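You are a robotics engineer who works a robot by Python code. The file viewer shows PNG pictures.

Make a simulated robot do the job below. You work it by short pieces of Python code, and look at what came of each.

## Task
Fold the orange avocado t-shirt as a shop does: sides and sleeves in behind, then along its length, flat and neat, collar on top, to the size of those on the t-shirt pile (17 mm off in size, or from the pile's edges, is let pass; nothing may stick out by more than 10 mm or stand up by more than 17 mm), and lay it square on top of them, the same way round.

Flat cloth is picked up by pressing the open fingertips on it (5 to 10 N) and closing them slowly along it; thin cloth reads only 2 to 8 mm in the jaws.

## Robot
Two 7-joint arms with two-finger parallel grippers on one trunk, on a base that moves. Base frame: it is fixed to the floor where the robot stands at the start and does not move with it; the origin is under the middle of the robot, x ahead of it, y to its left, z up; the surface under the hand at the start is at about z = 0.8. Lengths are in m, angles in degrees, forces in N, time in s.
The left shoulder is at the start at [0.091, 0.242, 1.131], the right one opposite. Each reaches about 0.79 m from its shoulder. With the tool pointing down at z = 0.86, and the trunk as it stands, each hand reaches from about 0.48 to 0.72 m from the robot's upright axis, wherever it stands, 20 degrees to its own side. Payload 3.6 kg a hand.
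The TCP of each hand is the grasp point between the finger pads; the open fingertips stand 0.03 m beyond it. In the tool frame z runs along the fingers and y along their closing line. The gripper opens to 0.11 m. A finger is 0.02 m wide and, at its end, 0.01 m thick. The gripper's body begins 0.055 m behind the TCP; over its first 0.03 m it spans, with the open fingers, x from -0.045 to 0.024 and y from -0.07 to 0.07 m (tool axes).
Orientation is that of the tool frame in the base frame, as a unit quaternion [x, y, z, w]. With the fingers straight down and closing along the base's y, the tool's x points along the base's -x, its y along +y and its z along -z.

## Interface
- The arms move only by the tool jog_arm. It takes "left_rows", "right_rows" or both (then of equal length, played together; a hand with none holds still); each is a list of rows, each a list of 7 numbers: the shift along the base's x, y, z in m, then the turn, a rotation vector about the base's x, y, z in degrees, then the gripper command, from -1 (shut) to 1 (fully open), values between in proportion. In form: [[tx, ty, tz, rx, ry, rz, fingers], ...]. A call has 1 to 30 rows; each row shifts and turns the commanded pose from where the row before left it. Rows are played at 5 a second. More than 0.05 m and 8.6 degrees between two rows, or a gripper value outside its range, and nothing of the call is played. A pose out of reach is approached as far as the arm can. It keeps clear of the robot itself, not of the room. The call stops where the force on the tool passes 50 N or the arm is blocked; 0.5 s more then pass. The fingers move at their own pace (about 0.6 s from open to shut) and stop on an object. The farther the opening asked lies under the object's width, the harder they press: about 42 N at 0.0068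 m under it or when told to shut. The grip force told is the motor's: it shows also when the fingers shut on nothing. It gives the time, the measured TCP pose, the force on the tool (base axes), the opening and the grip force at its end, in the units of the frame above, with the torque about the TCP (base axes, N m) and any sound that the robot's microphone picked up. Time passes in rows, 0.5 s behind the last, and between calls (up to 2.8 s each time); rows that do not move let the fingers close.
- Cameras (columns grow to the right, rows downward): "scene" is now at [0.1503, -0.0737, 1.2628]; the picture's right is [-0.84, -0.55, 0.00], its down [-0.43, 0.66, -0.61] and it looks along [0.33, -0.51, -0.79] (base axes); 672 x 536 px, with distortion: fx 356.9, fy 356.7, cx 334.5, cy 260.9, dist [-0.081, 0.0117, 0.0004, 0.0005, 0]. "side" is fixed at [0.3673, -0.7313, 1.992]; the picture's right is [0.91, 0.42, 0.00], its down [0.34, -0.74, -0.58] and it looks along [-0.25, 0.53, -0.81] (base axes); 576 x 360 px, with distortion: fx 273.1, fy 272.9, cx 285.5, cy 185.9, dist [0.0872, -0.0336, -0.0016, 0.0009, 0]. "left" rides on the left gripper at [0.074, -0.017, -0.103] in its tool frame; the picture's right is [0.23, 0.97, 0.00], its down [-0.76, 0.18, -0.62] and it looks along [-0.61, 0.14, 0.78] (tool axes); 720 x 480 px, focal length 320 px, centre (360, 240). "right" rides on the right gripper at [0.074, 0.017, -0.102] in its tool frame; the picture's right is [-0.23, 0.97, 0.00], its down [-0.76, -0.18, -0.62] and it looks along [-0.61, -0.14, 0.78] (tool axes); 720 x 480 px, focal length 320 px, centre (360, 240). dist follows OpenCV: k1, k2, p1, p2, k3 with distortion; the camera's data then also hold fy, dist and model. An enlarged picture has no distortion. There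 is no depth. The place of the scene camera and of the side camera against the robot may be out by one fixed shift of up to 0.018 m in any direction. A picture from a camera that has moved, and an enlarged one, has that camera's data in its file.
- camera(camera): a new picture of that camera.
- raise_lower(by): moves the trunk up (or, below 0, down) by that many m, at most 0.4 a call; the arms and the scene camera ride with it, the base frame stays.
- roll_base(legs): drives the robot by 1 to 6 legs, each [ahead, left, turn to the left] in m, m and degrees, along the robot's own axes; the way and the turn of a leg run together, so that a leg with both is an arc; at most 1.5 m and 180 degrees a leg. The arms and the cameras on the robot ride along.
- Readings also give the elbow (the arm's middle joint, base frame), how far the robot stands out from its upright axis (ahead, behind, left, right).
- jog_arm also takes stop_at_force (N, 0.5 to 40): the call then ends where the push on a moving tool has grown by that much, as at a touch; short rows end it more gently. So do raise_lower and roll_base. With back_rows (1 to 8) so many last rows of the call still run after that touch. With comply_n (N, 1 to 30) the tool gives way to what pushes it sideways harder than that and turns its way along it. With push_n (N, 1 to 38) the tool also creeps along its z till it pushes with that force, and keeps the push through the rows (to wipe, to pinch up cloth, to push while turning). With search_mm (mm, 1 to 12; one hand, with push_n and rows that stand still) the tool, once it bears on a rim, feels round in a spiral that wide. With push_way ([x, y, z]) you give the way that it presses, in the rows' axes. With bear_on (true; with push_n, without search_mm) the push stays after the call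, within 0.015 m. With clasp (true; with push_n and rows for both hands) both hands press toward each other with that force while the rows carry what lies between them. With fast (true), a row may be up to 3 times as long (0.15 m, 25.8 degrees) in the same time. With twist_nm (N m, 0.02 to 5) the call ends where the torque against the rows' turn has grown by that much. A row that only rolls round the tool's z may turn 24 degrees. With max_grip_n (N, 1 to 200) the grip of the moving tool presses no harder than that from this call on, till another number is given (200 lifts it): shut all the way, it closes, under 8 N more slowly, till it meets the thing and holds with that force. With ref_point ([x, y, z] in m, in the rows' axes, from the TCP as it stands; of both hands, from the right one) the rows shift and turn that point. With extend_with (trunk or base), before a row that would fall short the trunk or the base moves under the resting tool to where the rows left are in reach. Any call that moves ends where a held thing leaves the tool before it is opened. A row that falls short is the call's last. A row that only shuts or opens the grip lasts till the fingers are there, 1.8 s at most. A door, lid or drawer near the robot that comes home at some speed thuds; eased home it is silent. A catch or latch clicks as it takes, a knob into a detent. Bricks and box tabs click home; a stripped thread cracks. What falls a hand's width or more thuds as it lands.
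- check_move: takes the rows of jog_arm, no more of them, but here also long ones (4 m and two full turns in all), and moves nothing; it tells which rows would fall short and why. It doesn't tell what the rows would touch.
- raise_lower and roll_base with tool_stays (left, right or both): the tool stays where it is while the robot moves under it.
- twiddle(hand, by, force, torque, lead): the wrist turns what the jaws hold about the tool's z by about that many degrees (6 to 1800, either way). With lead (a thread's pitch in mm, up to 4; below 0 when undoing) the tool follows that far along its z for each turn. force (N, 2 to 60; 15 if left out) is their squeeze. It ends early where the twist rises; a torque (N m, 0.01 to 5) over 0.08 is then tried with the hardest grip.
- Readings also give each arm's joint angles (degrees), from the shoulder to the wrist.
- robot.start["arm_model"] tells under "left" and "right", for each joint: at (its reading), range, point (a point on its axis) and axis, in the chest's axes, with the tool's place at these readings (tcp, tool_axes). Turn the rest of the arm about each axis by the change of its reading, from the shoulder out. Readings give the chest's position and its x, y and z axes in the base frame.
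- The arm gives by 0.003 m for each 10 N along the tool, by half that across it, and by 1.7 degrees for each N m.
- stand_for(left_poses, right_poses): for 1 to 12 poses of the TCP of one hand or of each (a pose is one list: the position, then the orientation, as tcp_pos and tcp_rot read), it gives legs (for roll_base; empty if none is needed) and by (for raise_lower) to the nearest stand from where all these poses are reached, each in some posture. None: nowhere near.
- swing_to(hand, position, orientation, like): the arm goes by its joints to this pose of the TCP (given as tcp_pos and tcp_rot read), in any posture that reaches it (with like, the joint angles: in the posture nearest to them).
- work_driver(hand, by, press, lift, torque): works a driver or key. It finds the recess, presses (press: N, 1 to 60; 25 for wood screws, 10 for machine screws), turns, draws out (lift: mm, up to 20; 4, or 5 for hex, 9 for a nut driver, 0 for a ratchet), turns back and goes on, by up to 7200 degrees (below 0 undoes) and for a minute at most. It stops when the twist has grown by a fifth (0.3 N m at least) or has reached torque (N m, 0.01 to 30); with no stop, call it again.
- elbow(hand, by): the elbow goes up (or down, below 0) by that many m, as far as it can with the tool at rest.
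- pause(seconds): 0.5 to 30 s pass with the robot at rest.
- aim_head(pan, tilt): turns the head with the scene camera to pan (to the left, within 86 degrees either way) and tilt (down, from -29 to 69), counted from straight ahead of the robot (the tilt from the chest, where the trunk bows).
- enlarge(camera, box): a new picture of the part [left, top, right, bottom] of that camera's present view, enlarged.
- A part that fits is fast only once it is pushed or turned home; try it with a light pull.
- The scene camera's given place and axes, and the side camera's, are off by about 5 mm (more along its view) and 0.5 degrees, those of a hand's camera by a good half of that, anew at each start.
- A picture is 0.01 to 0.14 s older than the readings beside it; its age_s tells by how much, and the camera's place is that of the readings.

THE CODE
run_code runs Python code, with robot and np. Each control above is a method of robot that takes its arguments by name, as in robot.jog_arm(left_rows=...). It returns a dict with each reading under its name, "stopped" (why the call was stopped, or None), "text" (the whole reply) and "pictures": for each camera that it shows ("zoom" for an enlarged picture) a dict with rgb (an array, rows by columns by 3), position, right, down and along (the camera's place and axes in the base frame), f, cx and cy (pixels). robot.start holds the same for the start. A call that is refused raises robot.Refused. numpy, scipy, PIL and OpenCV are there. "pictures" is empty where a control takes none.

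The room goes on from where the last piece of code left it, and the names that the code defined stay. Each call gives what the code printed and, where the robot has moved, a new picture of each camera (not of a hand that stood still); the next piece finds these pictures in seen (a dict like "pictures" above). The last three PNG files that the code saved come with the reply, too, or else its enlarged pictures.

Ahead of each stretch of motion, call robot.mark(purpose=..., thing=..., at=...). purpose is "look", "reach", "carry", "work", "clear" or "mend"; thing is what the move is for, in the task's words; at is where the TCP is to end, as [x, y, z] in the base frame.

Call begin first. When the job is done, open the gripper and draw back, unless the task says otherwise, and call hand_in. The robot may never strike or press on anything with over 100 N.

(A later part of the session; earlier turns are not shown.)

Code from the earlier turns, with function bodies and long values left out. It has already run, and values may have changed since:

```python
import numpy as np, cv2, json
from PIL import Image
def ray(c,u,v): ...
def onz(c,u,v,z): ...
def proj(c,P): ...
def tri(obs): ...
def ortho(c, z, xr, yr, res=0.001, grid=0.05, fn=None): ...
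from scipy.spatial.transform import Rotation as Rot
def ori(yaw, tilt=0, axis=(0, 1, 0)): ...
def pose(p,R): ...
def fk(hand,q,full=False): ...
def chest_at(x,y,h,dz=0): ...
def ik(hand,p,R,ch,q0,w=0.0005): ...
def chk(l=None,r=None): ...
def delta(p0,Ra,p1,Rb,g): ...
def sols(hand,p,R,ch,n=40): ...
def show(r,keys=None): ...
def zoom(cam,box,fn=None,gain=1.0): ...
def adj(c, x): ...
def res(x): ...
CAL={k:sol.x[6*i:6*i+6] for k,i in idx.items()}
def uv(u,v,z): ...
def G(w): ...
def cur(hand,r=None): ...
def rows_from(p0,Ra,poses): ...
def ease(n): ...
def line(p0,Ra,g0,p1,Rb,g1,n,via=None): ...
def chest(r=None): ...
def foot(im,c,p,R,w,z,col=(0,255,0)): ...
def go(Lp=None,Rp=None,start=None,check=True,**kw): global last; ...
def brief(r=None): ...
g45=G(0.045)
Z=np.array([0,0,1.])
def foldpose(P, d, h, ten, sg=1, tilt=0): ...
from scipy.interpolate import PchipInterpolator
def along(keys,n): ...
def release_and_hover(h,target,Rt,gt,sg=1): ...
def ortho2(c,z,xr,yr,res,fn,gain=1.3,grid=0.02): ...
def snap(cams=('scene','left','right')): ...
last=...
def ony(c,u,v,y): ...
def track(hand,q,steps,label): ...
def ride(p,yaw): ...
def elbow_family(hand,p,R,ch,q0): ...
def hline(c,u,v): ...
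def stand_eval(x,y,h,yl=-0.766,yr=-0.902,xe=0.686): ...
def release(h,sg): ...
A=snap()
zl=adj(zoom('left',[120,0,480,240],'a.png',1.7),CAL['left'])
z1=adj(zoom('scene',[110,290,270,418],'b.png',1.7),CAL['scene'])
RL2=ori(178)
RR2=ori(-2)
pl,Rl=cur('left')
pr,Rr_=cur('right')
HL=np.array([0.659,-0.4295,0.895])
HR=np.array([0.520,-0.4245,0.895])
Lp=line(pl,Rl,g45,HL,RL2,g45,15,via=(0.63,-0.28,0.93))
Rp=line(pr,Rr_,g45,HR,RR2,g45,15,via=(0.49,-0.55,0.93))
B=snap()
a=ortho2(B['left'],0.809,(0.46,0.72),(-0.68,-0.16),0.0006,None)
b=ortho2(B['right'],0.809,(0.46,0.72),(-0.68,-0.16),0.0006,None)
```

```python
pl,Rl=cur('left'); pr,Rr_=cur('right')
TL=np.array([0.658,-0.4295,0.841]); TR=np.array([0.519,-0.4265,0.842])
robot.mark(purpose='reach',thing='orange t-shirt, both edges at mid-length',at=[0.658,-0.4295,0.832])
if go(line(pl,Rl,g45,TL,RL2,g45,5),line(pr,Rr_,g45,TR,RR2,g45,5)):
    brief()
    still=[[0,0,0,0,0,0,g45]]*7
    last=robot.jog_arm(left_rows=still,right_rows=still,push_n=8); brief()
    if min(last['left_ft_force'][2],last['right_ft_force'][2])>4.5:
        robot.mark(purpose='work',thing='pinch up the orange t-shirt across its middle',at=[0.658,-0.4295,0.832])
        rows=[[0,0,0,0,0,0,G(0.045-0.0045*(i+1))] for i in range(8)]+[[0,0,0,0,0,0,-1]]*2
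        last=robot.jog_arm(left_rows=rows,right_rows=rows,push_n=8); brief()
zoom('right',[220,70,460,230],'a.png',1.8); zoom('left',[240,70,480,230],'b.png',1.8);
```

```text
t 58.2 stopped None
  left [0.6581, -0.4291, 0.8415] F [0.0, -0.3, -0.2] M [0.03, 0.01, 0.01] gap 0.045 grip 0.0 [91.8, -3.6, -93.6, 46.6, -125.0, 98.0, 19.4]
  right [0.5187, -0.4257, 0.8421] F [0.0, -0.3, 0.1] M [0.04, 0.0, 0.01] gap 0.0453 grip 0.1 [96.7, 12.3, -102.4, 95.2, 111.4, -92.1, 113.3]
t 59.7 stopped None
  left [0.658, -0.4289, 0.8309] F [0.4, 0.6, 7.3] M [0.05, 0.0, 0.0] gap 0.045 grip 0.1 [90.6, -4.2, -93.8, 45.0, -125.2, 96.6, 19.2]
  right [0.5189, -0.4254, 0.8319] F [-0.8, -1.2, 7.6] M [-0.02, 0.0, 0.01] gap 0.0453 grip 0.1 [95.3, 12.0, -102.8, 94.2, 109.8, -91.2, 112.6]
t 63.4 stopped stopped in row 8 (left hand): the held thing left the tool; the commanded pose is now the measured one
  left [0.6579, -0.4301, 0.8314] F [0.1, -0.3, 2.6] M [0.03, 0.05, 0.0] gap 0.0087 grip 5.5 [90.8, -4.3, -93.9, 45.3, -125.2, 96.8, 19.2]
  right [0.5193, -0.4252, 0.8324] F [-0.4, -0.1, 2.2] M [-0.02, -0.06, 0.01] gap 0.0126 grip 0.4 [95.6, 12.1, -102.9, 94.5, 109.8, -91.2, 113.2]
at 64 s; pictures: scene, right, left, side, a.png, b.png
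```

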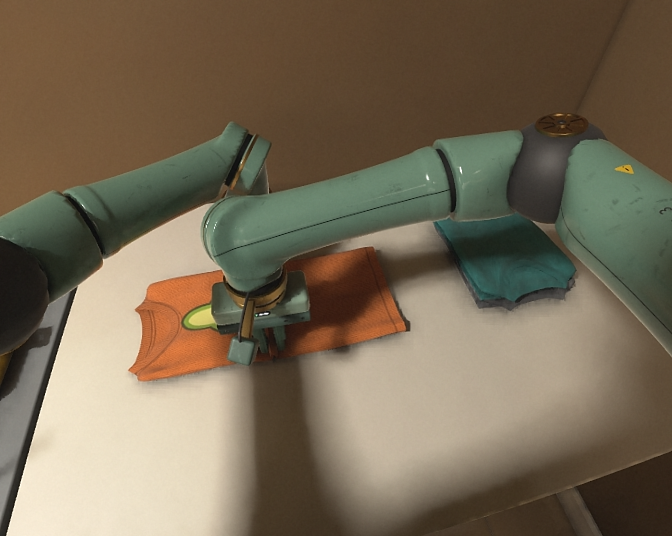

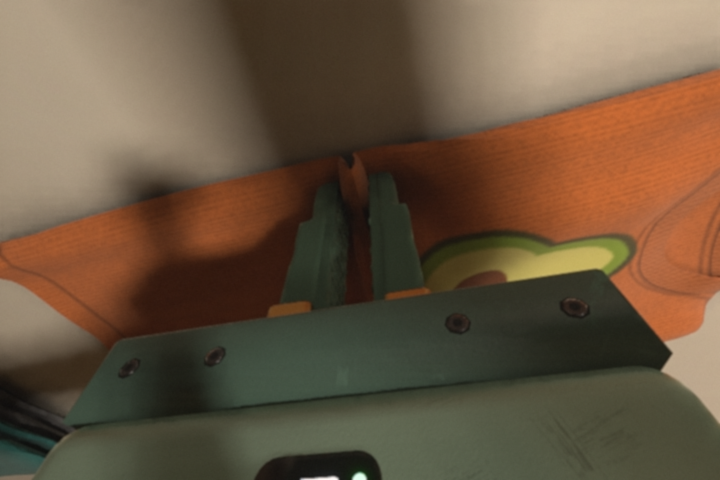

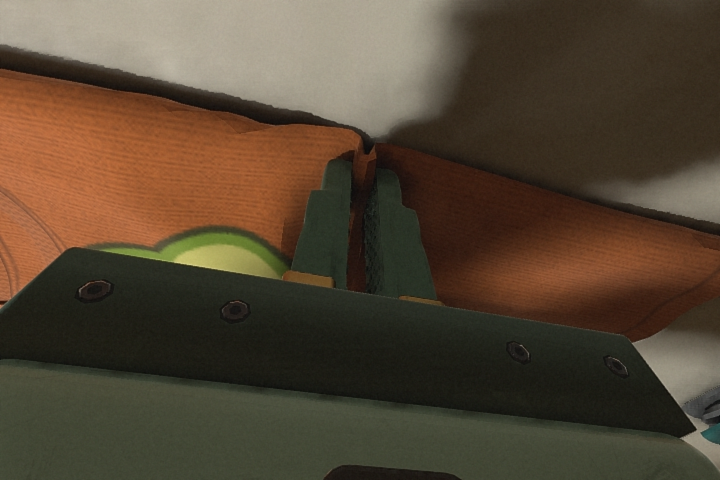

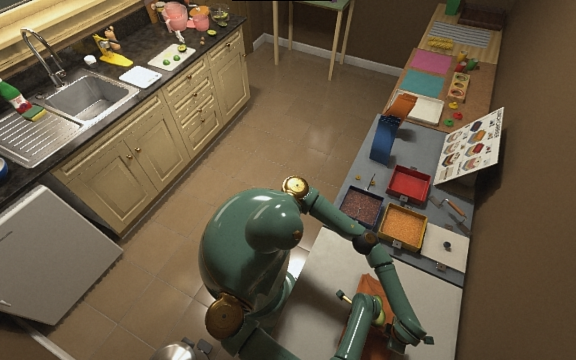

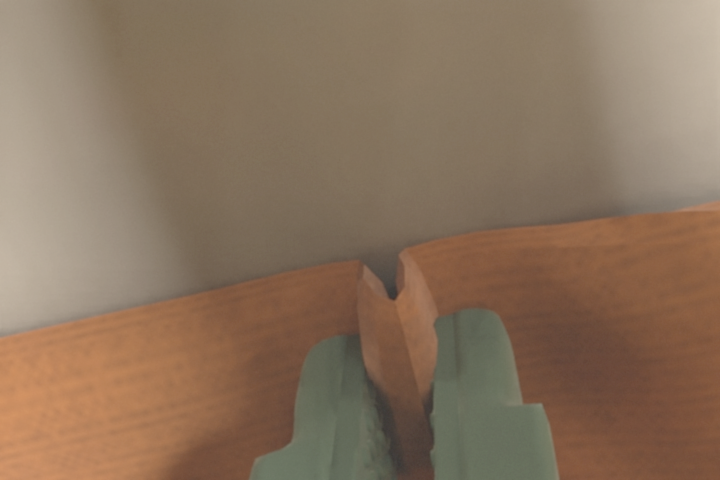

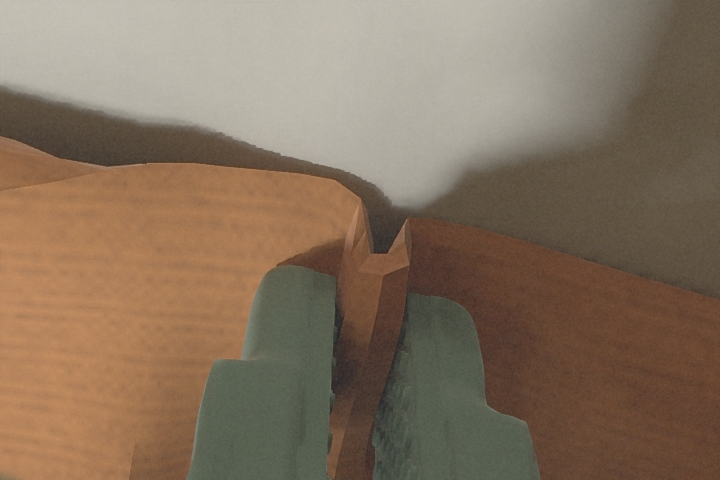

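```python
rows_l=[[0,0,0,0,0,0,G(0.004)],[0,0,0,0,0,0,-1],[0,0,0,0,0,0,-1]]
rows_r=[[0,0,0,0,0,0,G(0.007)],[0,0,0,0,0,0,-1],[0,0,0,0,0,0,-1]]
last=robot.jog_arm(left_rows=rows_l,right_rows=rows_r,push_n=6); brief()
zoom('right',[220,70,460,230],'a.png',1.8); zoom('left',[240,70,480,230],'b.png',1.8);
```

```text
t 69.5 stopped None
  left [0.6582, -0.4305, 0.8309] F [-0.6, 0.4, 6.0] M [0.07, 0.03, -0.01] gap 0.0063 grip 42.3 [90.7, -4.5, -94.0, 44.7, -125.1, 96.7, 18.8]
  right [0.5192, -0.4249, 0.8319] F [0.6, -0.7, 6.0] M [-0.06, -0.06, 0.01] gap 0.0084 grip 6.4 [95.5, 12.0, -102.9, 94.5, 109.5, -91.1, 113.3]
at 70 s; pictures: scene, right, side, a.png, b.png
```

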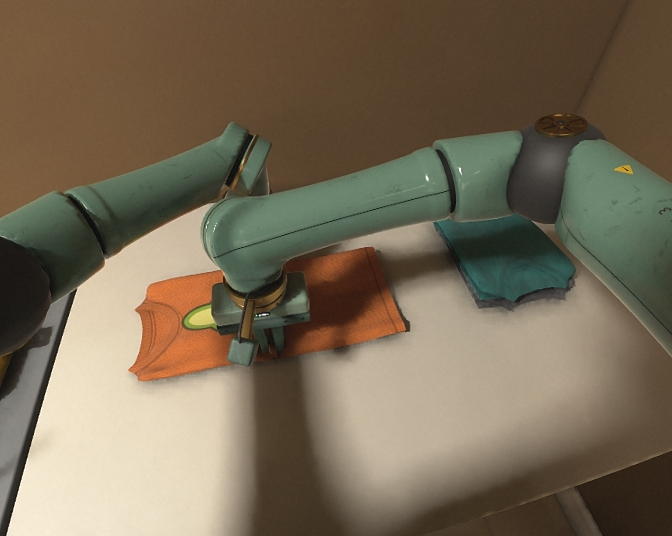

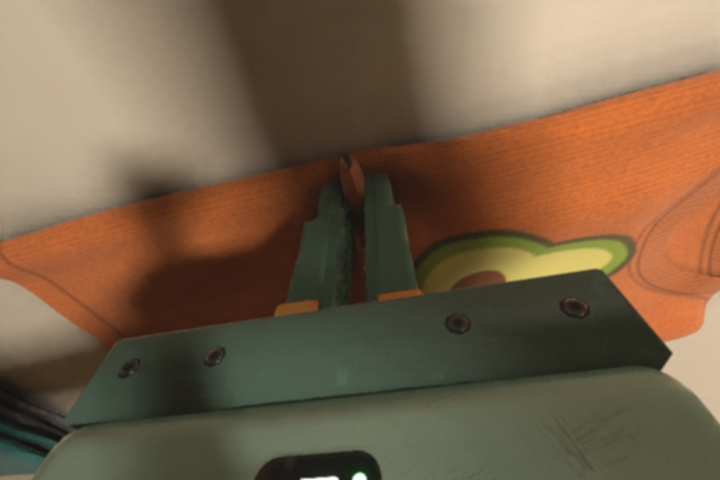

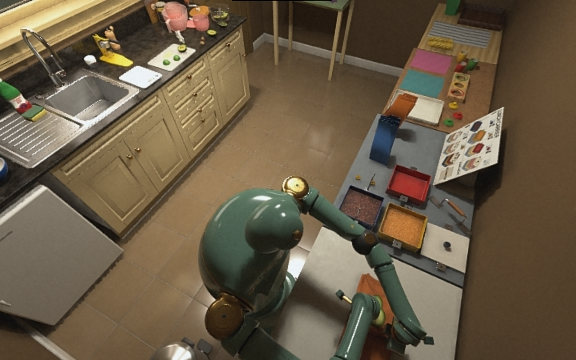

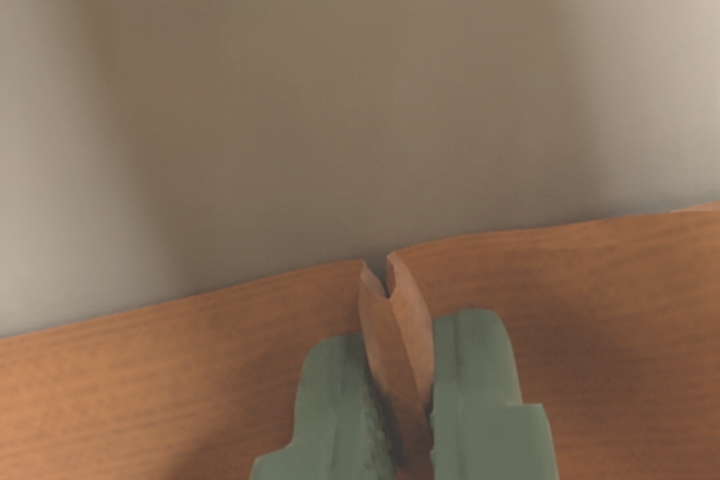

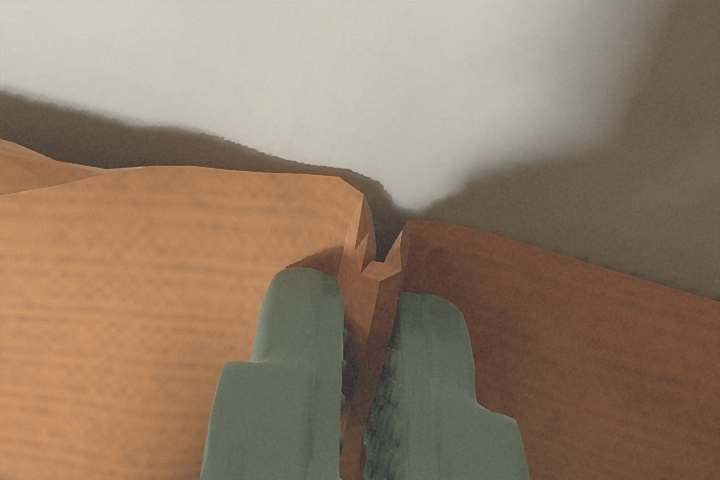

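```python
pl,Rl=cur('left'); pr,Rr_=cur('right')
CP=(pl+pr)/2-0.03*Z; HS=np.linalg.norm((pl-pr)[:2])/2; PSI0=np.degrees(np.arctan2((pl-pr)[1],(pl-pr)[0])); print(CP,HS,PSI0)
def pair(c,psi,lean=0,tilt=0,hs=None,leanR=None):
    hs=HS+0.001 if hs is None else hs
    Rz=Rot.from_euler('z',psi,degrees=True); out=[]
    for sg,y0,ln in ((1,180,lean),(-1,0,lean if leanR is None else leanR)):
        R=Rz*Rot.from_euler('x',tilt,degrees=True)*Rot.from_euler('y',ln,degrees=True)*ori(y0)
        grip=np.array(c)+Rz.apply([sg*hs,0,0])+Rz.apply(Rot.from_euler('x',tilt,degrees=True).apply([0,0,0.008]))
        out.append((grip-0.022*R.as_matrix()[:,2],R,-1))
    return out
BASE1=np.array([0.058,-0.4185,-0.3]); BASE2=np.array([0.072,-0.585,-14.0])
def back(c,psi):
    dh=BASE1[2]-BASE2[2]
    return np.r_[Rot.from_euler('z',dh,degrees=True).apply(np.r_[np.array(c[:2])-BASE2[:2],0])[:2]+BASE1[:2],c[2]],psi+dh
LEAN=12
c_pre,psi_pre=back((0.465,-0.834,1.072),90); print(c_pre,psi_pre)
K=np.array([[*CP,PSI0,0],[CP[0],CP[1],CP[2]+0.08,PSI0,0],[CP[0]-0.003,CP[1],CP[2]+0.17,PSI0,0],[CP[0]-0.02,CP[1]-0.015,CP[2]+0.24,PSI0+12,1],[0.53,-0.50,1.068,55,6],[*c_pre,psi_pre,LEAN]])
tk=np.array([0,0.17,0.33,0.5,0.75,1.0])
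Wp=PchipInterpolator(tk,K)(ease(30))
PP=[pair(w[:3],w[3],w[4]) for w in Wp]
Lp=[a[0] for a in PP]; Rp=[a[1] for a in PP]
print(chk(rows_from(pl,Rl,Lp),rows_from(pr,Rr_,Rp)))
lay=[(0.49,1.058),(0.53,1.03),(0.58,0.975),(0.63,0.915),(0.67,0.875),(0.688,0.862)]
for tl in (0,4,8):
    PQ=[PP[i] for i in (5,11,15,18,21,24,27,29)]+[pair(*back((x,-0.834,z),90),LEAN,tl*(x>0.6)) for x,z in lay]
    print(tl,chk(rows_from(pl,Rl,[a[0] for a in PQ]),rows_from(pr,Rr_,[a[1] for a in PQ])))
c2=chest_at(*BASE2)
track('right',np.array([120,30,-85,110,150,-118,40.]),[(*pair((x,-0.834,z),90,LEAN)[1][:2],c2) for x,z in [(0.465,1.072)]+lay],'R')
track('left',np.array([111,2,-73,90,-132,130,140.]),[(*pair((x,-0.834,z),90,LEAN)[0][:2],c2) for x,z in [(0.465,1.072)]+lay],'L');
```

```text
[ 0.589 -0.428  0.801] 0.06955638000931331 -2.3070715084595306
[ 0.499 -0.567  1.072] 103.7
every row is in reach
0 every row is in reach
4 every row is in reach
8 left hand would fall short: row 14 (row 14: the arm is stretched; short by 0.008 m and 0.0 degrees; the last pose is in reach with the trunk moved by -0.15 m; with extend_with the robot looks for a place from which the rows are in reach)
right hand would fall short: row 14 (row 14: the arm is stretched; short by 0.016 m and 0.0 degrees; the last pose is in reach with the trunk moved by -0.15 m; with extend_with the robot looks for a place from which the rows are in reach)
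R [ 0.465 -0.9    1.102] [ 124.   42.  -89.  109.  159. -140.   18.] err 0.0 0.0 margin 5.0 elbow [ 0.28 -1.08  1.23]
R [ 0.49  -0.9    1.088] [ 120.   39.  -88.  104.  154. -140.   15.] err 0.0 0.0 margin 10.0 elbow [ 0.3  -1.07  1.22]
R [ 0.53 -0.9   1.06] [ 113.   35.  -85.   96.  147. -140.   11.] err 0.0 0.0 margin 17.0 elbow [ 0.32 -1.06  1.19]
R [ 0.58  -0.9    1.005] [ 103.   28.  -81.   85.  133. -137.    2.] err 0.0 0.0 margin 27.0 elbow [ 0.35 -1.03  1.14]
R [ 0.63  -0.9    0.945] [  95.   20.  -78.   69.  117. -129.  -12.] err 0.0 0.0 margin 35.0 elbow [ 0.37 -0.99  1.1 ]
R [ 0.67  -0.9    0.905] [  92.   11.  -78.   49.  106. -119.  -28.] err 0.0 0.0 margin 34.0 elbow [ 0.39 -0.95  1.09]
R [ 0.688 -0.9    0.892] [  92.    5.  -78.   35.  101. -113.  -37.] err 0.0 0.0 margin 28.0 elbow [ 0.4  -0.91  1.09]
L [ 0.465 -0.759  1.102] [ 106.    2.  -66.   94. -133.  128.  151.] err 0.0 0.0 margin 21.0 elbow [ 0.52 -0.46  1.17]
L [ 0.49  -0.759  1.088] [ 104.    4.  -67.   91. -134.  126.  147.] err 0.0 0.0 margin 25.0 elbow [ 0.52 -0.45  1.16]
L [ 0.53  -0.759  1.06 ] [ 102.    5.  -69.   86. -134.  122.  142.] err 0.0 0.0 margin 28.0 elbow [ 0.52 -0.45  1.14]
L [ 0.58  -0.759  1.005] [  97.    5.  -72.   78. -136.  116.  136.] err 0.0 0.0 margin 28.0 elbow [ 0.52 -0.45  1.11]
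L [ 0.63  -0.759  0.945] [  92.    3.  -73.   65. -137.  108.  128.] err 0.0 0.0 margin 26.0 elbow [ 0.52 -0.46  1.09]
L [ 0.67  -0.759  0.905] [  90.   -1.  -73.   49. -136.  101.  120.] err 0.0 0.0 margin 22.0 elbow [ 0.51 -0.48  1.08]
L [ 0.688 -0.759  0.892] [  90.   -5.  -73.   38. -135.   99.  114.] err 0.0 0.0 margin 18.0 elbow [ 0.5  -0.5   1.08]
at 70 s; pictures: scene, side
```

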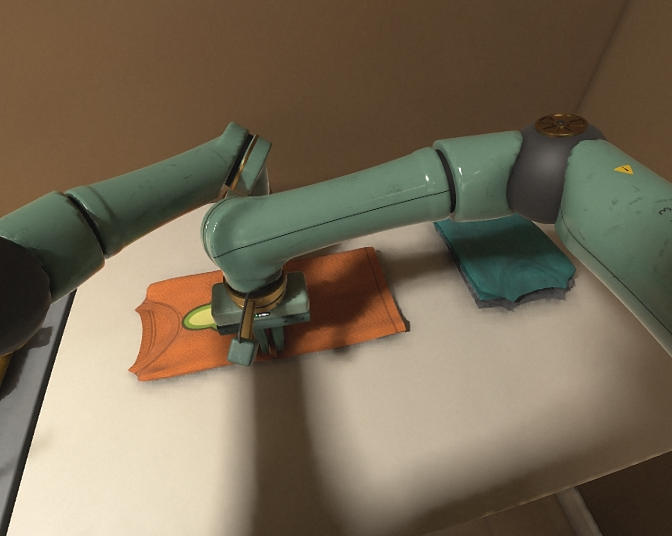

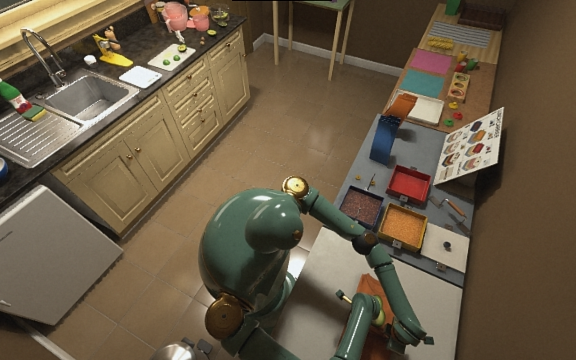

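```python
robot.mark(purpose='work',thing='fold the orange t-shirt along its length by lifting its middle',at=[0.65,-0.43,1.075])
Wp=[CP+Z*0.245*t+np.array([-0.008,0,0])*t**4 for t in ease(18)]
PP=[pair(w,PSI0,hs=HS+0.001*min(1,(i+1)/4)) for i,w in enumerate(Wp)]
go([a[0] for a in PP],[a[1] for a in PP]); brief()
zoom('right',[220,0,520,200],'a.png',1.8); zoom('left',[220,0,520,200],'b.png',1.8); zoom('scene',[170,150,370,400],'c.png',1.6);
```

```text
t 73.4 stopped None
  left [0.6512, -0.4299, 1.0743] F [-0.3, -0.2, 0.2] M [0.02, -0.01, -0.01] gap 0.0063 grip 42.5 [117.8, -3.7, -93.9, 46.1, -116.0, 120.9, 6.5]
  right [0.5097, -0.4252, 1.074] F [0.4, -0.3, -0.2] M [0.02, 0.04, 0.01] gap 0.0084 grip 5.9 [124.8, 13.2, -94.0, 94.7, 148.0, -109.0, 118.1]
at 74 s; pictures: scene, right, left, side, a.png, b.png, c.png
```

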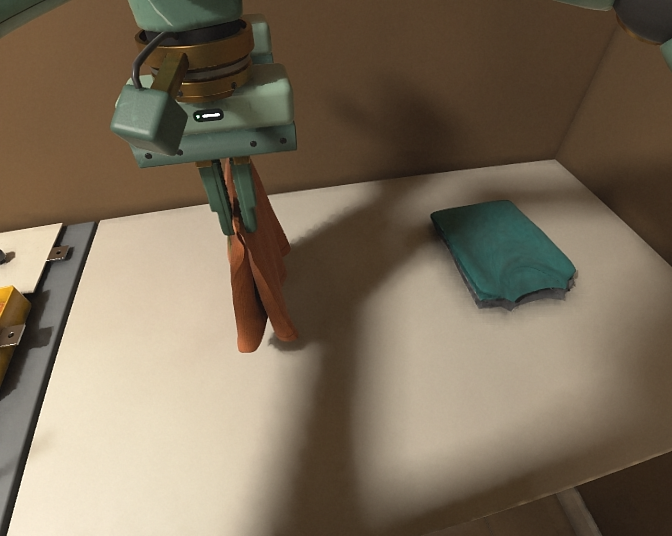

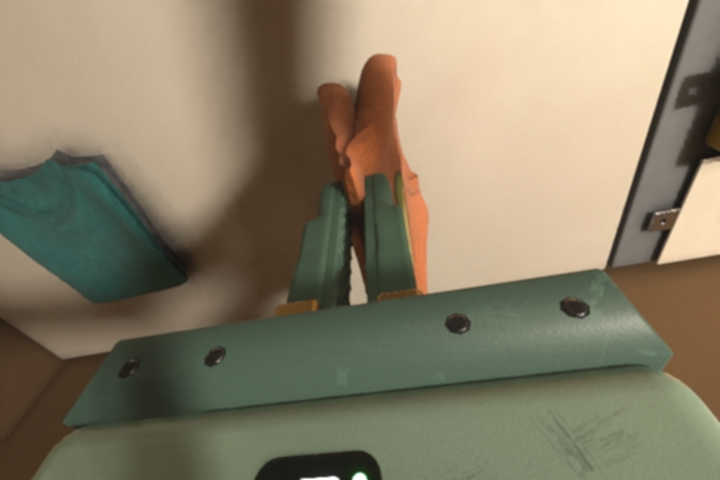

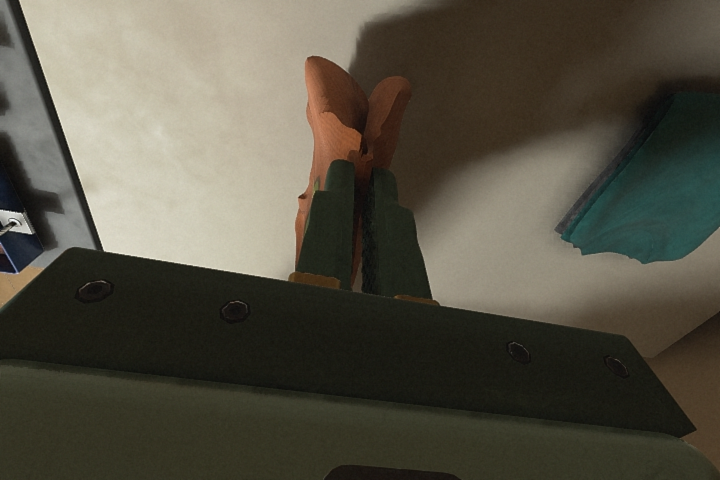

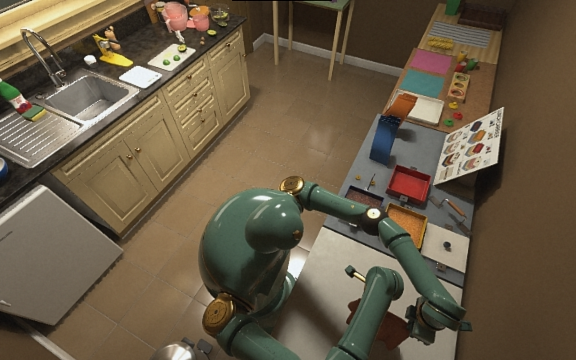

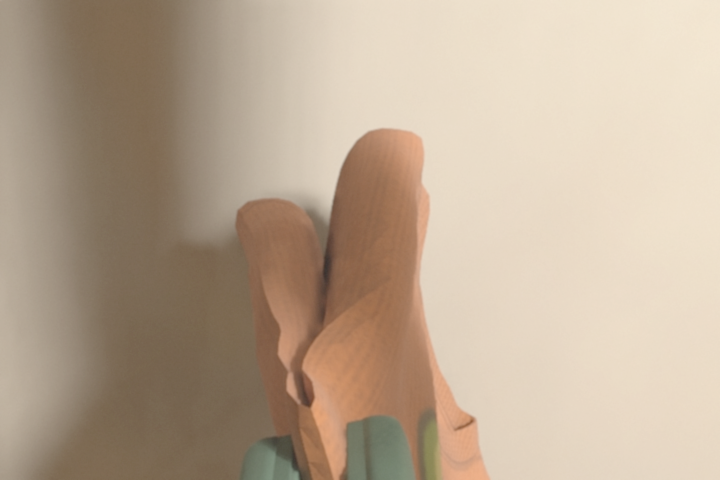

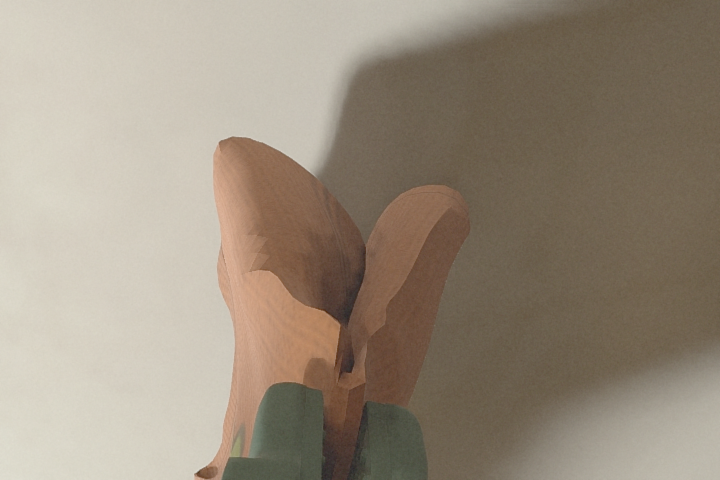

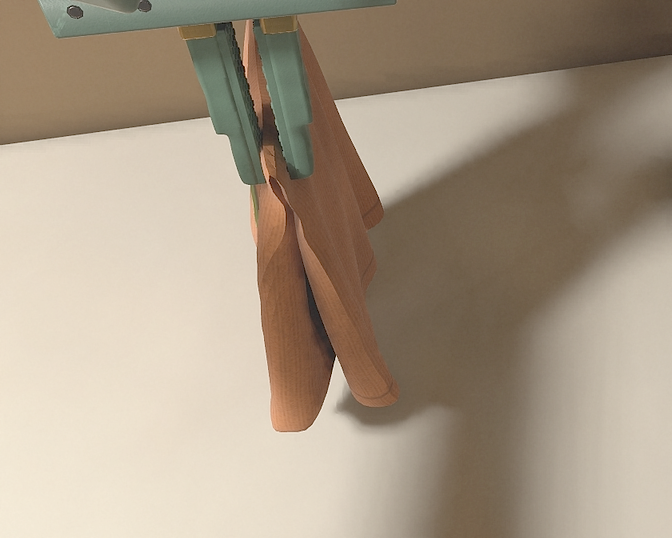

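```python
D=snap()
print('collar half near',tri([(D['right'],380,55),(D['scene'],247,351)]))
print('hem half near',tri([(D['right'],330,85),(D['scene'],288,341)]))
print('hem half far',tri([(D['left'],403,78),(D['scene'],288,252)]))
for z in (0.84,0.86,0.88): print(z,'collar far',onz(D['left'],315,57,z),'hem far',onz(D['left'],400,77,z),'collar near',onz(D['right'],380,55,z),'hem near',onz(D['right'],330,85,z))
print('collar tip',tri([(D['right'],417,176),(D['left'],301,198)]))
zoom('side',[320,270,460,360],'a.png',1.8);
```

```text
collar half near (array([ 0.483, -0.395,  0.873]), [0.0017, 0.0017])
hem half near (array([ 0.498, -0.446,  0.85 ]), [0.0017, 0.0017])
hem half far (array([ 0.66 , -0.471,  0.847]), [0.0013, 0.0013])
0.84 collar far [ 0.66  -0.387  0.84 ] hem far [ 0.659 -0.468  0.84 ] collar near [ 0.489 -0.396  0.84 ] hem near [ 0.5   -0.449  0.84 ]
0.86 collar far [ 0.663 -0.389  0.86 ] hem far [ 0.662 -0.465  0.86 ] collar near [ 0.486 -0.396  0.86 ] hem near [ 0.497 -0.447  0.86 ]
0.88 collar far [ 0.667 -0.391  0.88 ] hem far [ 0.666 -0.462  0.88 ] collar near [ 0.482 -0.397  0.88 ] hem near [ 0.493 -0.444  0.88 ]
collar tip (array([ 0.568, -0.392,  0.937]), [0.0034, 0.0034])
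at 74 s; pictures: a.png
```

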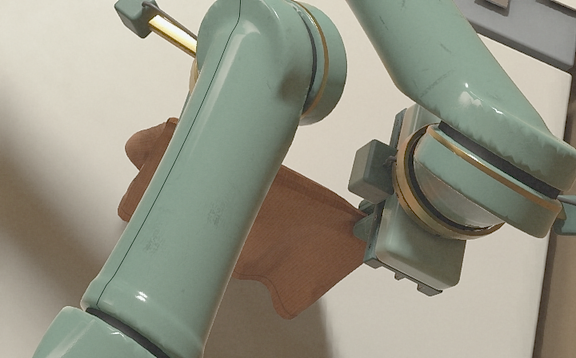

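```python
c_now=Wp[-1]
c_pre,psi_pre=back((0.478,-0.832,1.066),90)
PP=[]
for t in ease(22):
    c=c_now+(c_pre-c_now)*np.array([t,t,min(1,2*t)])
    PP.append(pair(c,PSI0+(psi_pre-PSI0)*t,LEAN*t))
robot.mark(purpose='carry',thing='folded orange t-shirt to the t-shirt pile',at=[0.478,-0.76,1.096])
if go([a[0] for a in PP],[a[1] for a in PP]):
    show(last)
    bx,by,bh=last['robot x, y, heading']; th=np.radians(BASE2[2]-bh)
    dloc=Rot.from_euler('z',-np.radians(bh)-th/2).apply([BASE2[0]-bx,BASE2[1]-by,0])[:2]/np.sinc(th/2/np.pi)
    print('leg',dloc,np.degrees(th),'right elbow after',Rot.from_euler('z',th).apply(np.array(last['right_elbow'])-[bx,by,0])+[BASE2[0],BASE2[1],0])
```

```text
stopped None
time_s 78.9
left_tcp_pos [0.4933, -0.4898, 1.096]
left_tcp_rot [0.614, 0.782, -0.066, 0.08]
left_ft_force [0.0, -0.8, -0.2]
left_finger_gap 0.0057
left_grasp_force 42.1
left_joint angles [104.3, 2.7, -65.0, 92.8, -135.5, 130.0, 147.7]
left_elbow [0.464, -0.1899, 1.1589]
right_tcp_pos [0.5277, -0.6263, 1.0964]
right_tcp_rot [0.782, -0.614, 0.084, 0.065]
right_ft_force [-0.5, 0.1, -0.1]
right_finger_gap 0.0081
right_grasp_force 4.7
right_joint angles [126.6, 40.0, -93.3, 107.1, 155.1, -135.1, 12.9]
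right_elbow [0.384, -0.8408, 1.2391]
robot x, y, heading [0.058, -0.4185, -0.3]
chest position [0.1321, -0.4199, 1.1344]
stands out [0.52, 0.28, 0.31, 0.48]
leg [ 0.035 -0.164] -13.700000000000001 right elbow after [ 0.289 -1.072  1.239]
at 79 s; pictures: scene, right, left, side
```

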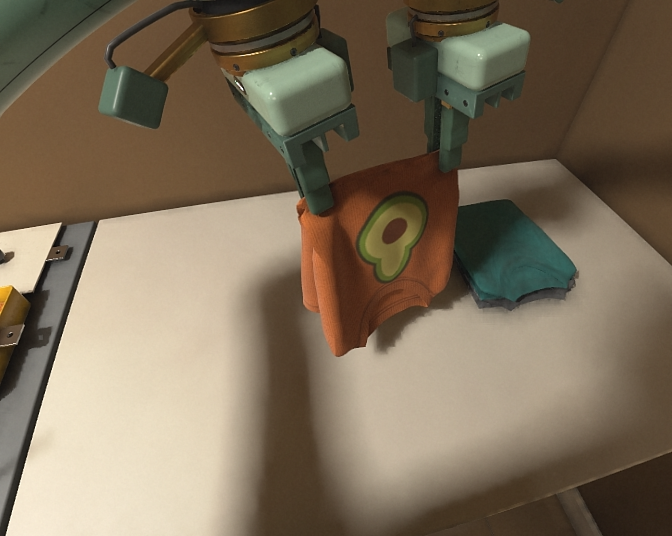

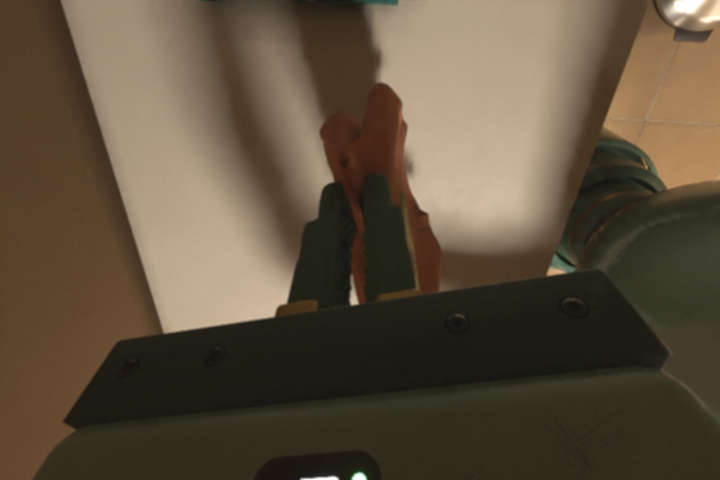

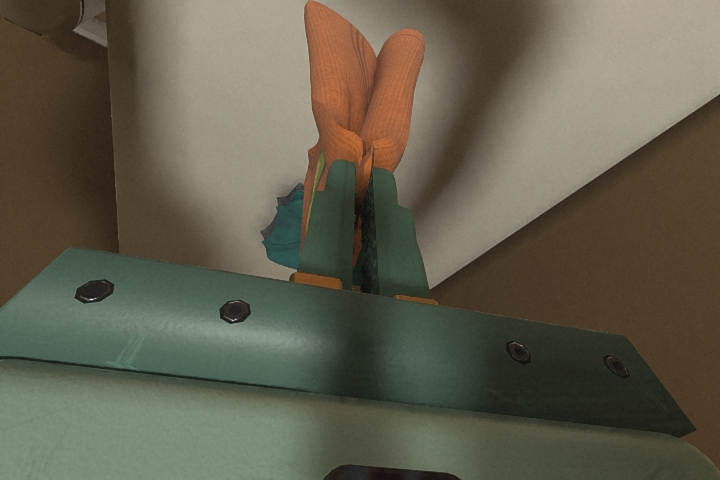

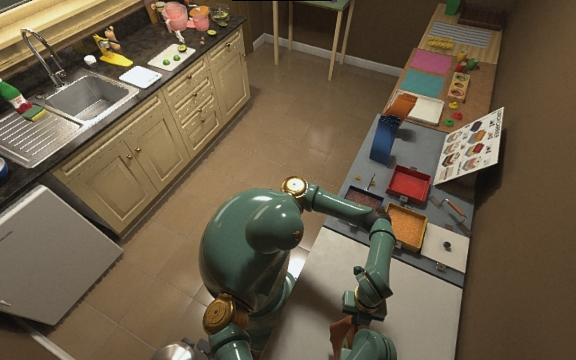

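```python
robot.mark(purpose='carry',thing='folded orange t-shirt to the t-shirt pile',at=[0.478,-0.756,1.096])
last=robot.roll_base(legs=[[float(dloc[0]),float(dloc[1]),float(np.degrees(th))]])
show(last); print([l for l in last['text'].split('\n') if 'sound' in l.lower() or 'bump' in l.lower()])
```

```text
stopped None
time_s 80.9
left_tcp_pos [0.48, -0.7556, 1.0964]
left_tcp_rot [0.7, 0.707, -0.075, 0.072]
left_ft_force [-0.5, -0.6, -0.1]
left_finger_gap 0.0057
left_grasp_force 41.8
left_joint angles [104.4, 2.8, -65.0, 92.8, -135.6, 130.1, 148.0]
left_elbow [0.521, -0.458, 1.1591]
right_tcp_pos [0.4806, -0.8968, 1.096]
right_tcp_rot [0.703, -0.703, 0.076, 0.075]
right_ft_force [-0.3, 0.4, -0.4]
right_finger_gap 0.0081
right_grasp_force 5.2
right_joint angles [126.5, 40.1, -93.2, 107.2, 155.0, -135.1, 12.9]
right_elbow [0.2901, -1.0709, 1.2381]
robot x, y, heading [0.0763, -0.5884, -13.6]
chest position [0.1449, -0.6023, 1.1344]
stands out [0.52, 0.3, 0.31, 0.48]
[]
at 81 s; pictures: scene, right, left, side
```

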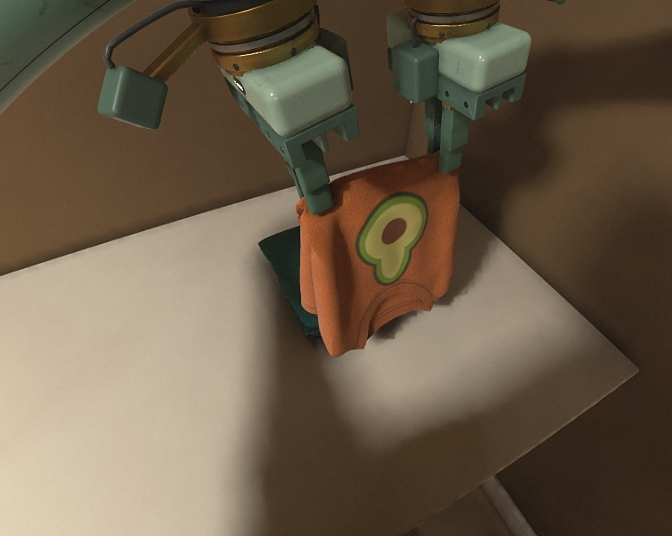

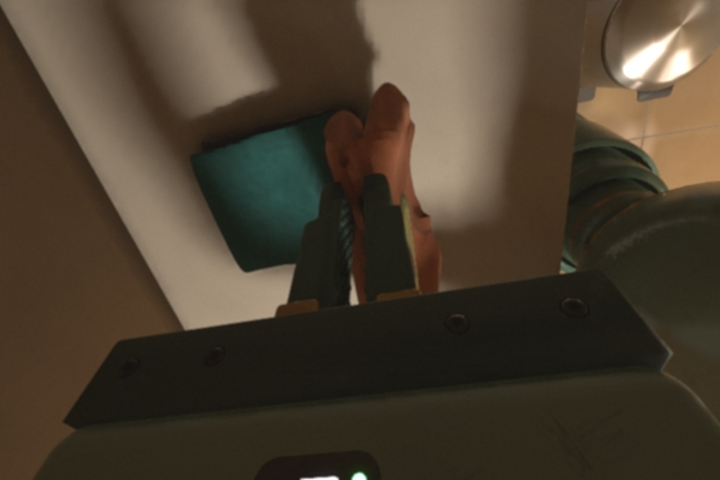

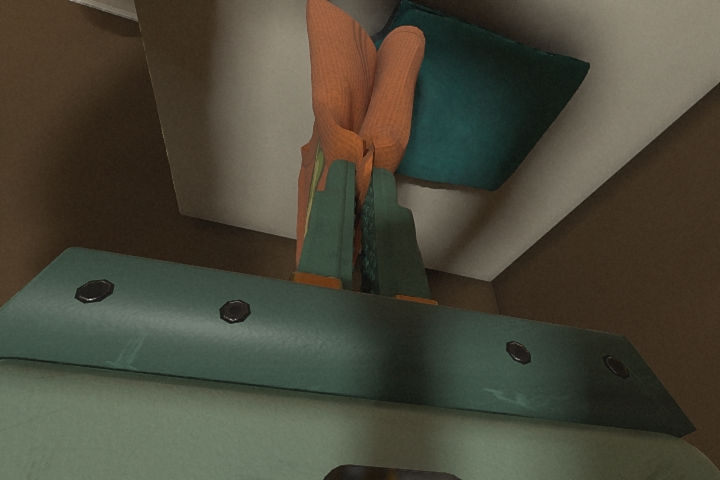

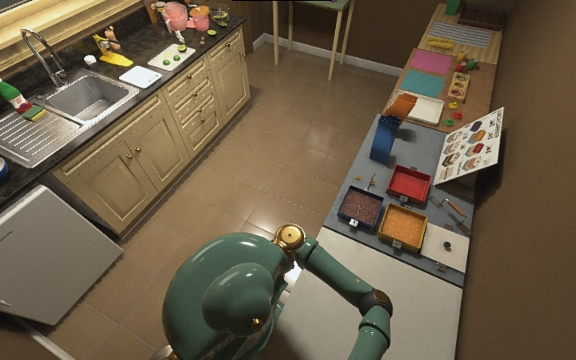

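```python
F=snap()
print('pile far L',tri([(F['scene'],258,243),(F['left'],590,64),(F['right'],245,271)]))
print('pile far R',tri([(F['left'],497,190),(F['right'],192,156)]))
print('collar half L',tri([(F['scene'],338,356),(F['left'],315,-3)]))
print('collar half R',tri([(F['scene'],445,290),(F['right'],388,84)]))
print('hem half L',tri([(F['scene'],306,309),(F['left'],415,28)]))
print('hem half R',[onz(F['right'],343,111,z) for z in (0.86,0.87,0.88)])
zc=adj(zoom('scene',[280,150,480,370],'c.png',1.6),CAL['scene'])
a=ortho2(F['left'],0.838,(0.40,0.76),(-0.98,-0.68),0.0006,None,1.8); b=ortho2(F['right'],0.838,(0.40,0.76),(-0.98,-0.68),0.0006,None,1.8)
Image.fromarray(np.hstack([a,b])).save('b.png')
```

```text
pile far L (array([ 0.7  , -0.748,  0.831]), [0.0039, 0.001, 0.0032])
pile far R (array([ 0.7  , -0.919,  0.831]), [0.0021, 0.0021])
collar half L (array([ 0.43 , -0.752,  0.88 ]), [0.0014, 0.0014])
collar half R (array([ 0.453, -0.943,  0.862]), [0.0026, 0.0026])
hem half L (array([ 0.514, -0.751,  0.873]), [0.0009, 0.0009])
hem half R [array([ 0.5 , -0.93,  0.86]), array([ 0.499, -0.931,  0.87 ]), array([ 0.498, -0.931,  0.88 ])]
at 82 s; pictures: c.png, b.png
```

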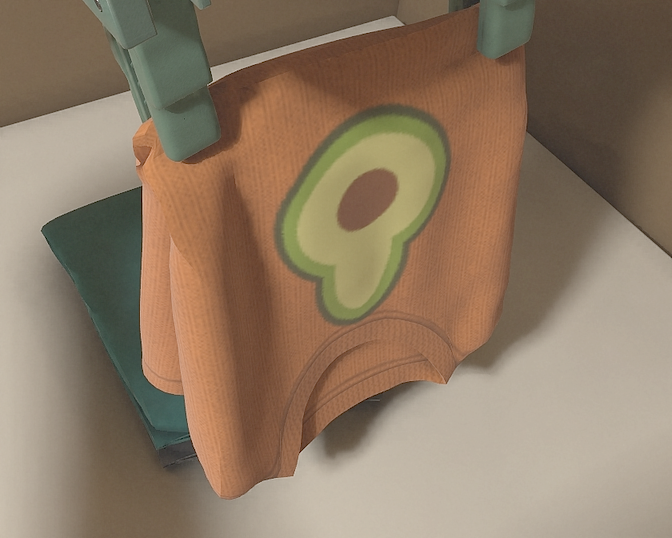

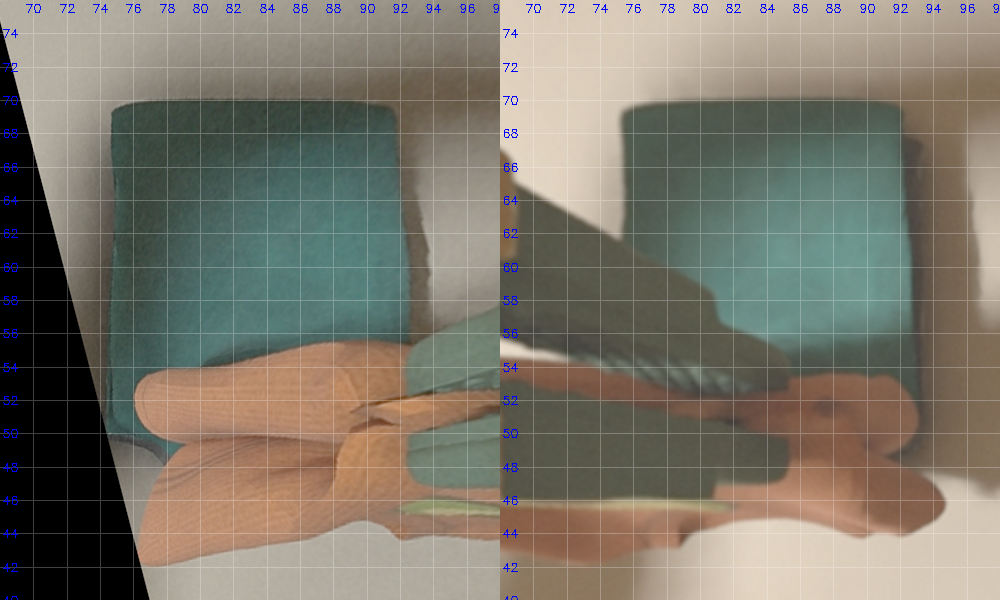

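```python
c2=chest()
pl,Rl=cur('left'); pr,Rr_=cur('right')
gl=pl+0.022*Rl.as_matrix()[:,2]; gr=pr+0.022*Rr_.as_matrix()[:,2]; c_now=(gl+gr)/2-0.008*Z; print(gl,gr,c_now)
c1_=np.array([0.482,-0.828,1.050])
q=track('right',np.array(last['right_joint angles']),[(*pair(c1_,90,10,leanR=0)[1][:2],c2)],'R')
el=(c2[0]+c2[1]@fk('right',q,True)[2][3])
if el[1]>-1.095:
    PP=[pair(c_now+(c1_-c_now)*t,90,LEAN-2*t,leanR=LEAN*(1-t)) for t in ease(6)]
    robot.mark(purpose='carry',thing='folded orange t-shirt onto the t-shirt pile',at=PP[-1][0][0].tolist())
    go([a[0] for a in PP],[a[1] for a in PP]); show(last)
    F=snap()
    a=ortho2(F['left'],0.85,(0.40,0.76),(-0.98,-0.68),0.0006,None,1.8); b=ortho2(F['right'],0.85,(0.40,0.76),(-0.98,-0.68),0.0006,None,1.8)
    Image.fromarray(np.hstack([a,b])).save('b.png')
    zc=adj(zoom('scene',[280,160,480,380],'c.png',1.6),CAL['scene'])
```

```text
[ 0.48  -0.76   1.075] [ 0.481 -0.901  1.075] [ 0.48  -0.831  1.067]
R [ 0.482 -0.899  1.08 ] [ 118.   46.  -86.  107.  152. -128.    5.] err 0.0 0.0 margin 12.0 elbow [ 0.28 -1.09  1.2 ]
stopped None
time_s 84.1
left_tcp_pos [0.4817, -0.7538, 1.0794]
left_tcp_rot [0.705, 0.704, -0.06, 0.061]
left_ft_force [0.2, -0.4, 0.3]
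left_finger_gap 0.0057
left_grasp_force 42.0
left_joint angles [103.6, 2.9, -67.1, 93.1, -136.1, 129.8, 147.5]
left_elbow [0.5221, -0.4569, 1.154]
right_tcp_pos [0.4816, -0.8991, 1.0797]
right_tcp_rot [0.708, -0.706, -0.001, 0.0]
right_ft_force [-0.3, 0.0, -0.5]
right_finger_gap 0.0081
right_grasp_force 4.5
right_joint angles [118.2, 45.8, -85.6, 106.8, 152.0, -127.9, 5.0]
right_elbow [0.278, -1.093, 1.2021]
robot x, y, heading [0.0763, -0.5882, -13.6]
chest position [0.1448, -0.6027, 1.1344]
stands out [0.53, 0.3, 0.31, 0.51]
at 85 s; pictures: scene, right, left, side, b.png, c.png
```

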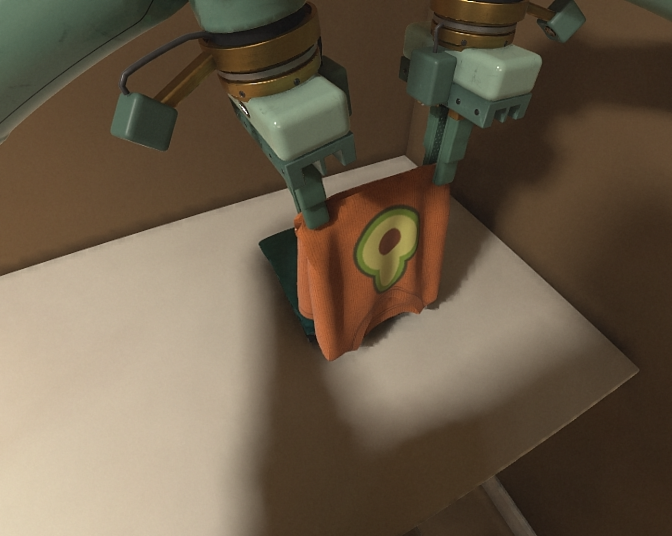

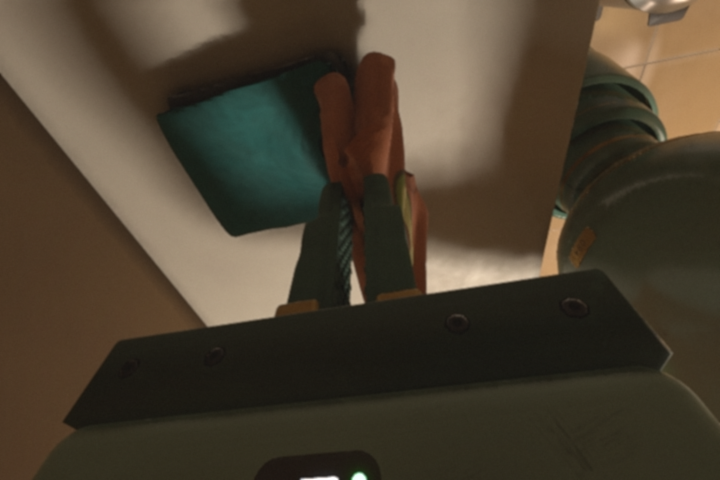

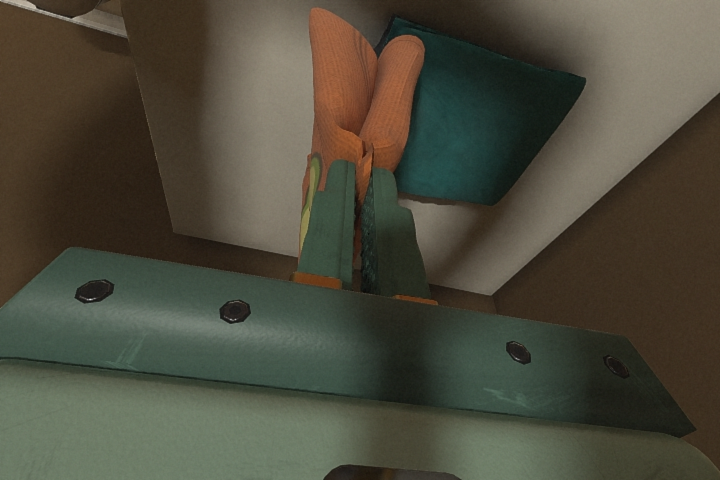

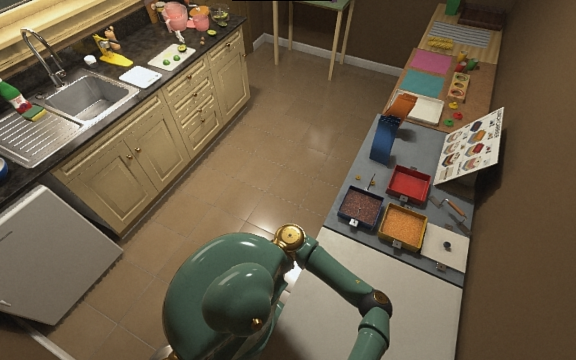

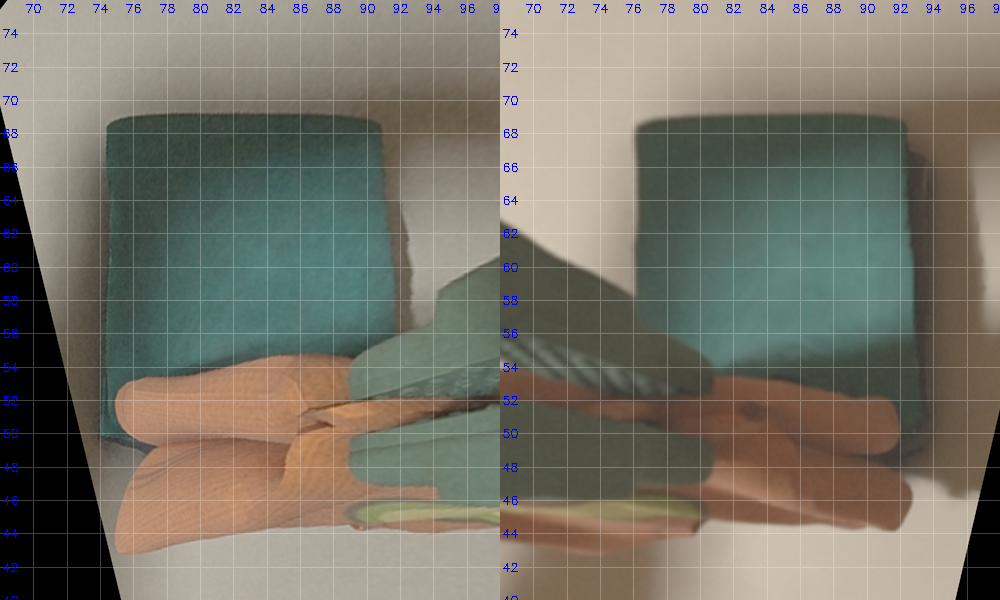

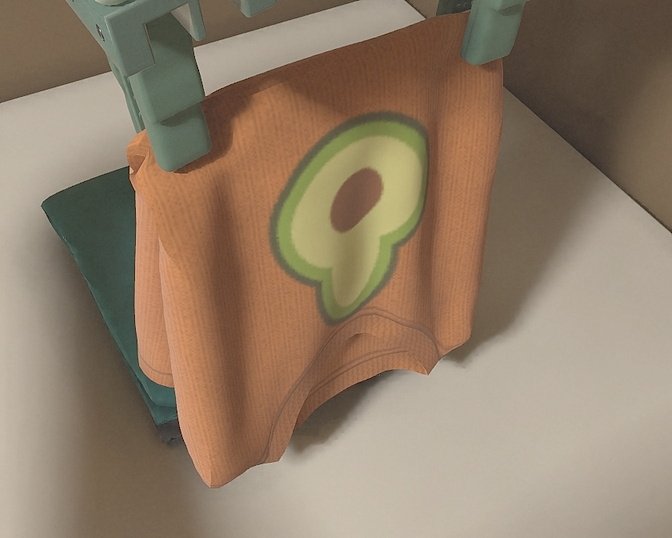

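```python
keys=np.array([(0.482,1.050,-0.828,0,10),(0.468,1.040,-0.828,4,9),(0.468,1.030,-0.828,5,8),(0.497,1.022,-0.829,5,8),(0.538,1.000,-0.830,5,8),(0.574,0.972,-0.831,5,8),(0.598,0.950,-0.8315,5,9)])
W=along(keys,18)
PP=[pair((x,y,z),90,ln,tl,leanR=0) for x,z,y,tl,ln in W]
q=np.array(last['right_joint angles']); els=[]
for a in PP[:9]:
    q,e1,e2=ik('right',a[1][0],a[1][1],chest(),q,w=0.003); els.append((chest()[0]+chest()[1]@fk('right',q,True)[2][3])[1])
print(np.round(els,3))
if min(els)>-1.10:
    robot.mark(purpose='carry',thing='folded orange t-shirt onto the t-shirt pile',at=PP[-1][0][0].tolist())
    go([a[0] for a in PP],[a[1] for a in PP]); brief()
    F=snap()
    a=ortho2(F['left'],0.845,(0.40,0.76),(-0.98,-0.68),0.0006,None,1.8); b=ortho2(F['right'],0.845,(0.40,0.76),(-0.98,-0.68),0.0006,None,1.8)
    Image.fromarray(np.hstack([a,b])).save('b.png')
    zc=adj(zoom('scene',[250,190,470,380],'c.png',1.6),CAL['scene'])
```

```text
[-1.094 -1.094 -1.094 -1.093 -1.09  -1.084 -1.079 -1.074 -1.069]
t 88.8 stopped None
  left [0.6013, -0.7576, 0.9798] F [-0.3, -0.5, 0.2] M [0.06, -0.11, 0.01] gap 0.0057 grip 42.0 [96.0, 2.5, -73.3, 66.8, -134.2, 117.1, 128.3]
  right [0.6015, -0.9014, 0.9801] F [-0.3, 0.0, 0.0] M [-0.01, -0.05, 0.01] gap 0.0081 grip 4.4 [102.2, 27.8, -83.8, 73.5, 135.3, -125.4, -13.5]
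at 89 s; pictures: scene, right, left, side, b.png, c.png
```

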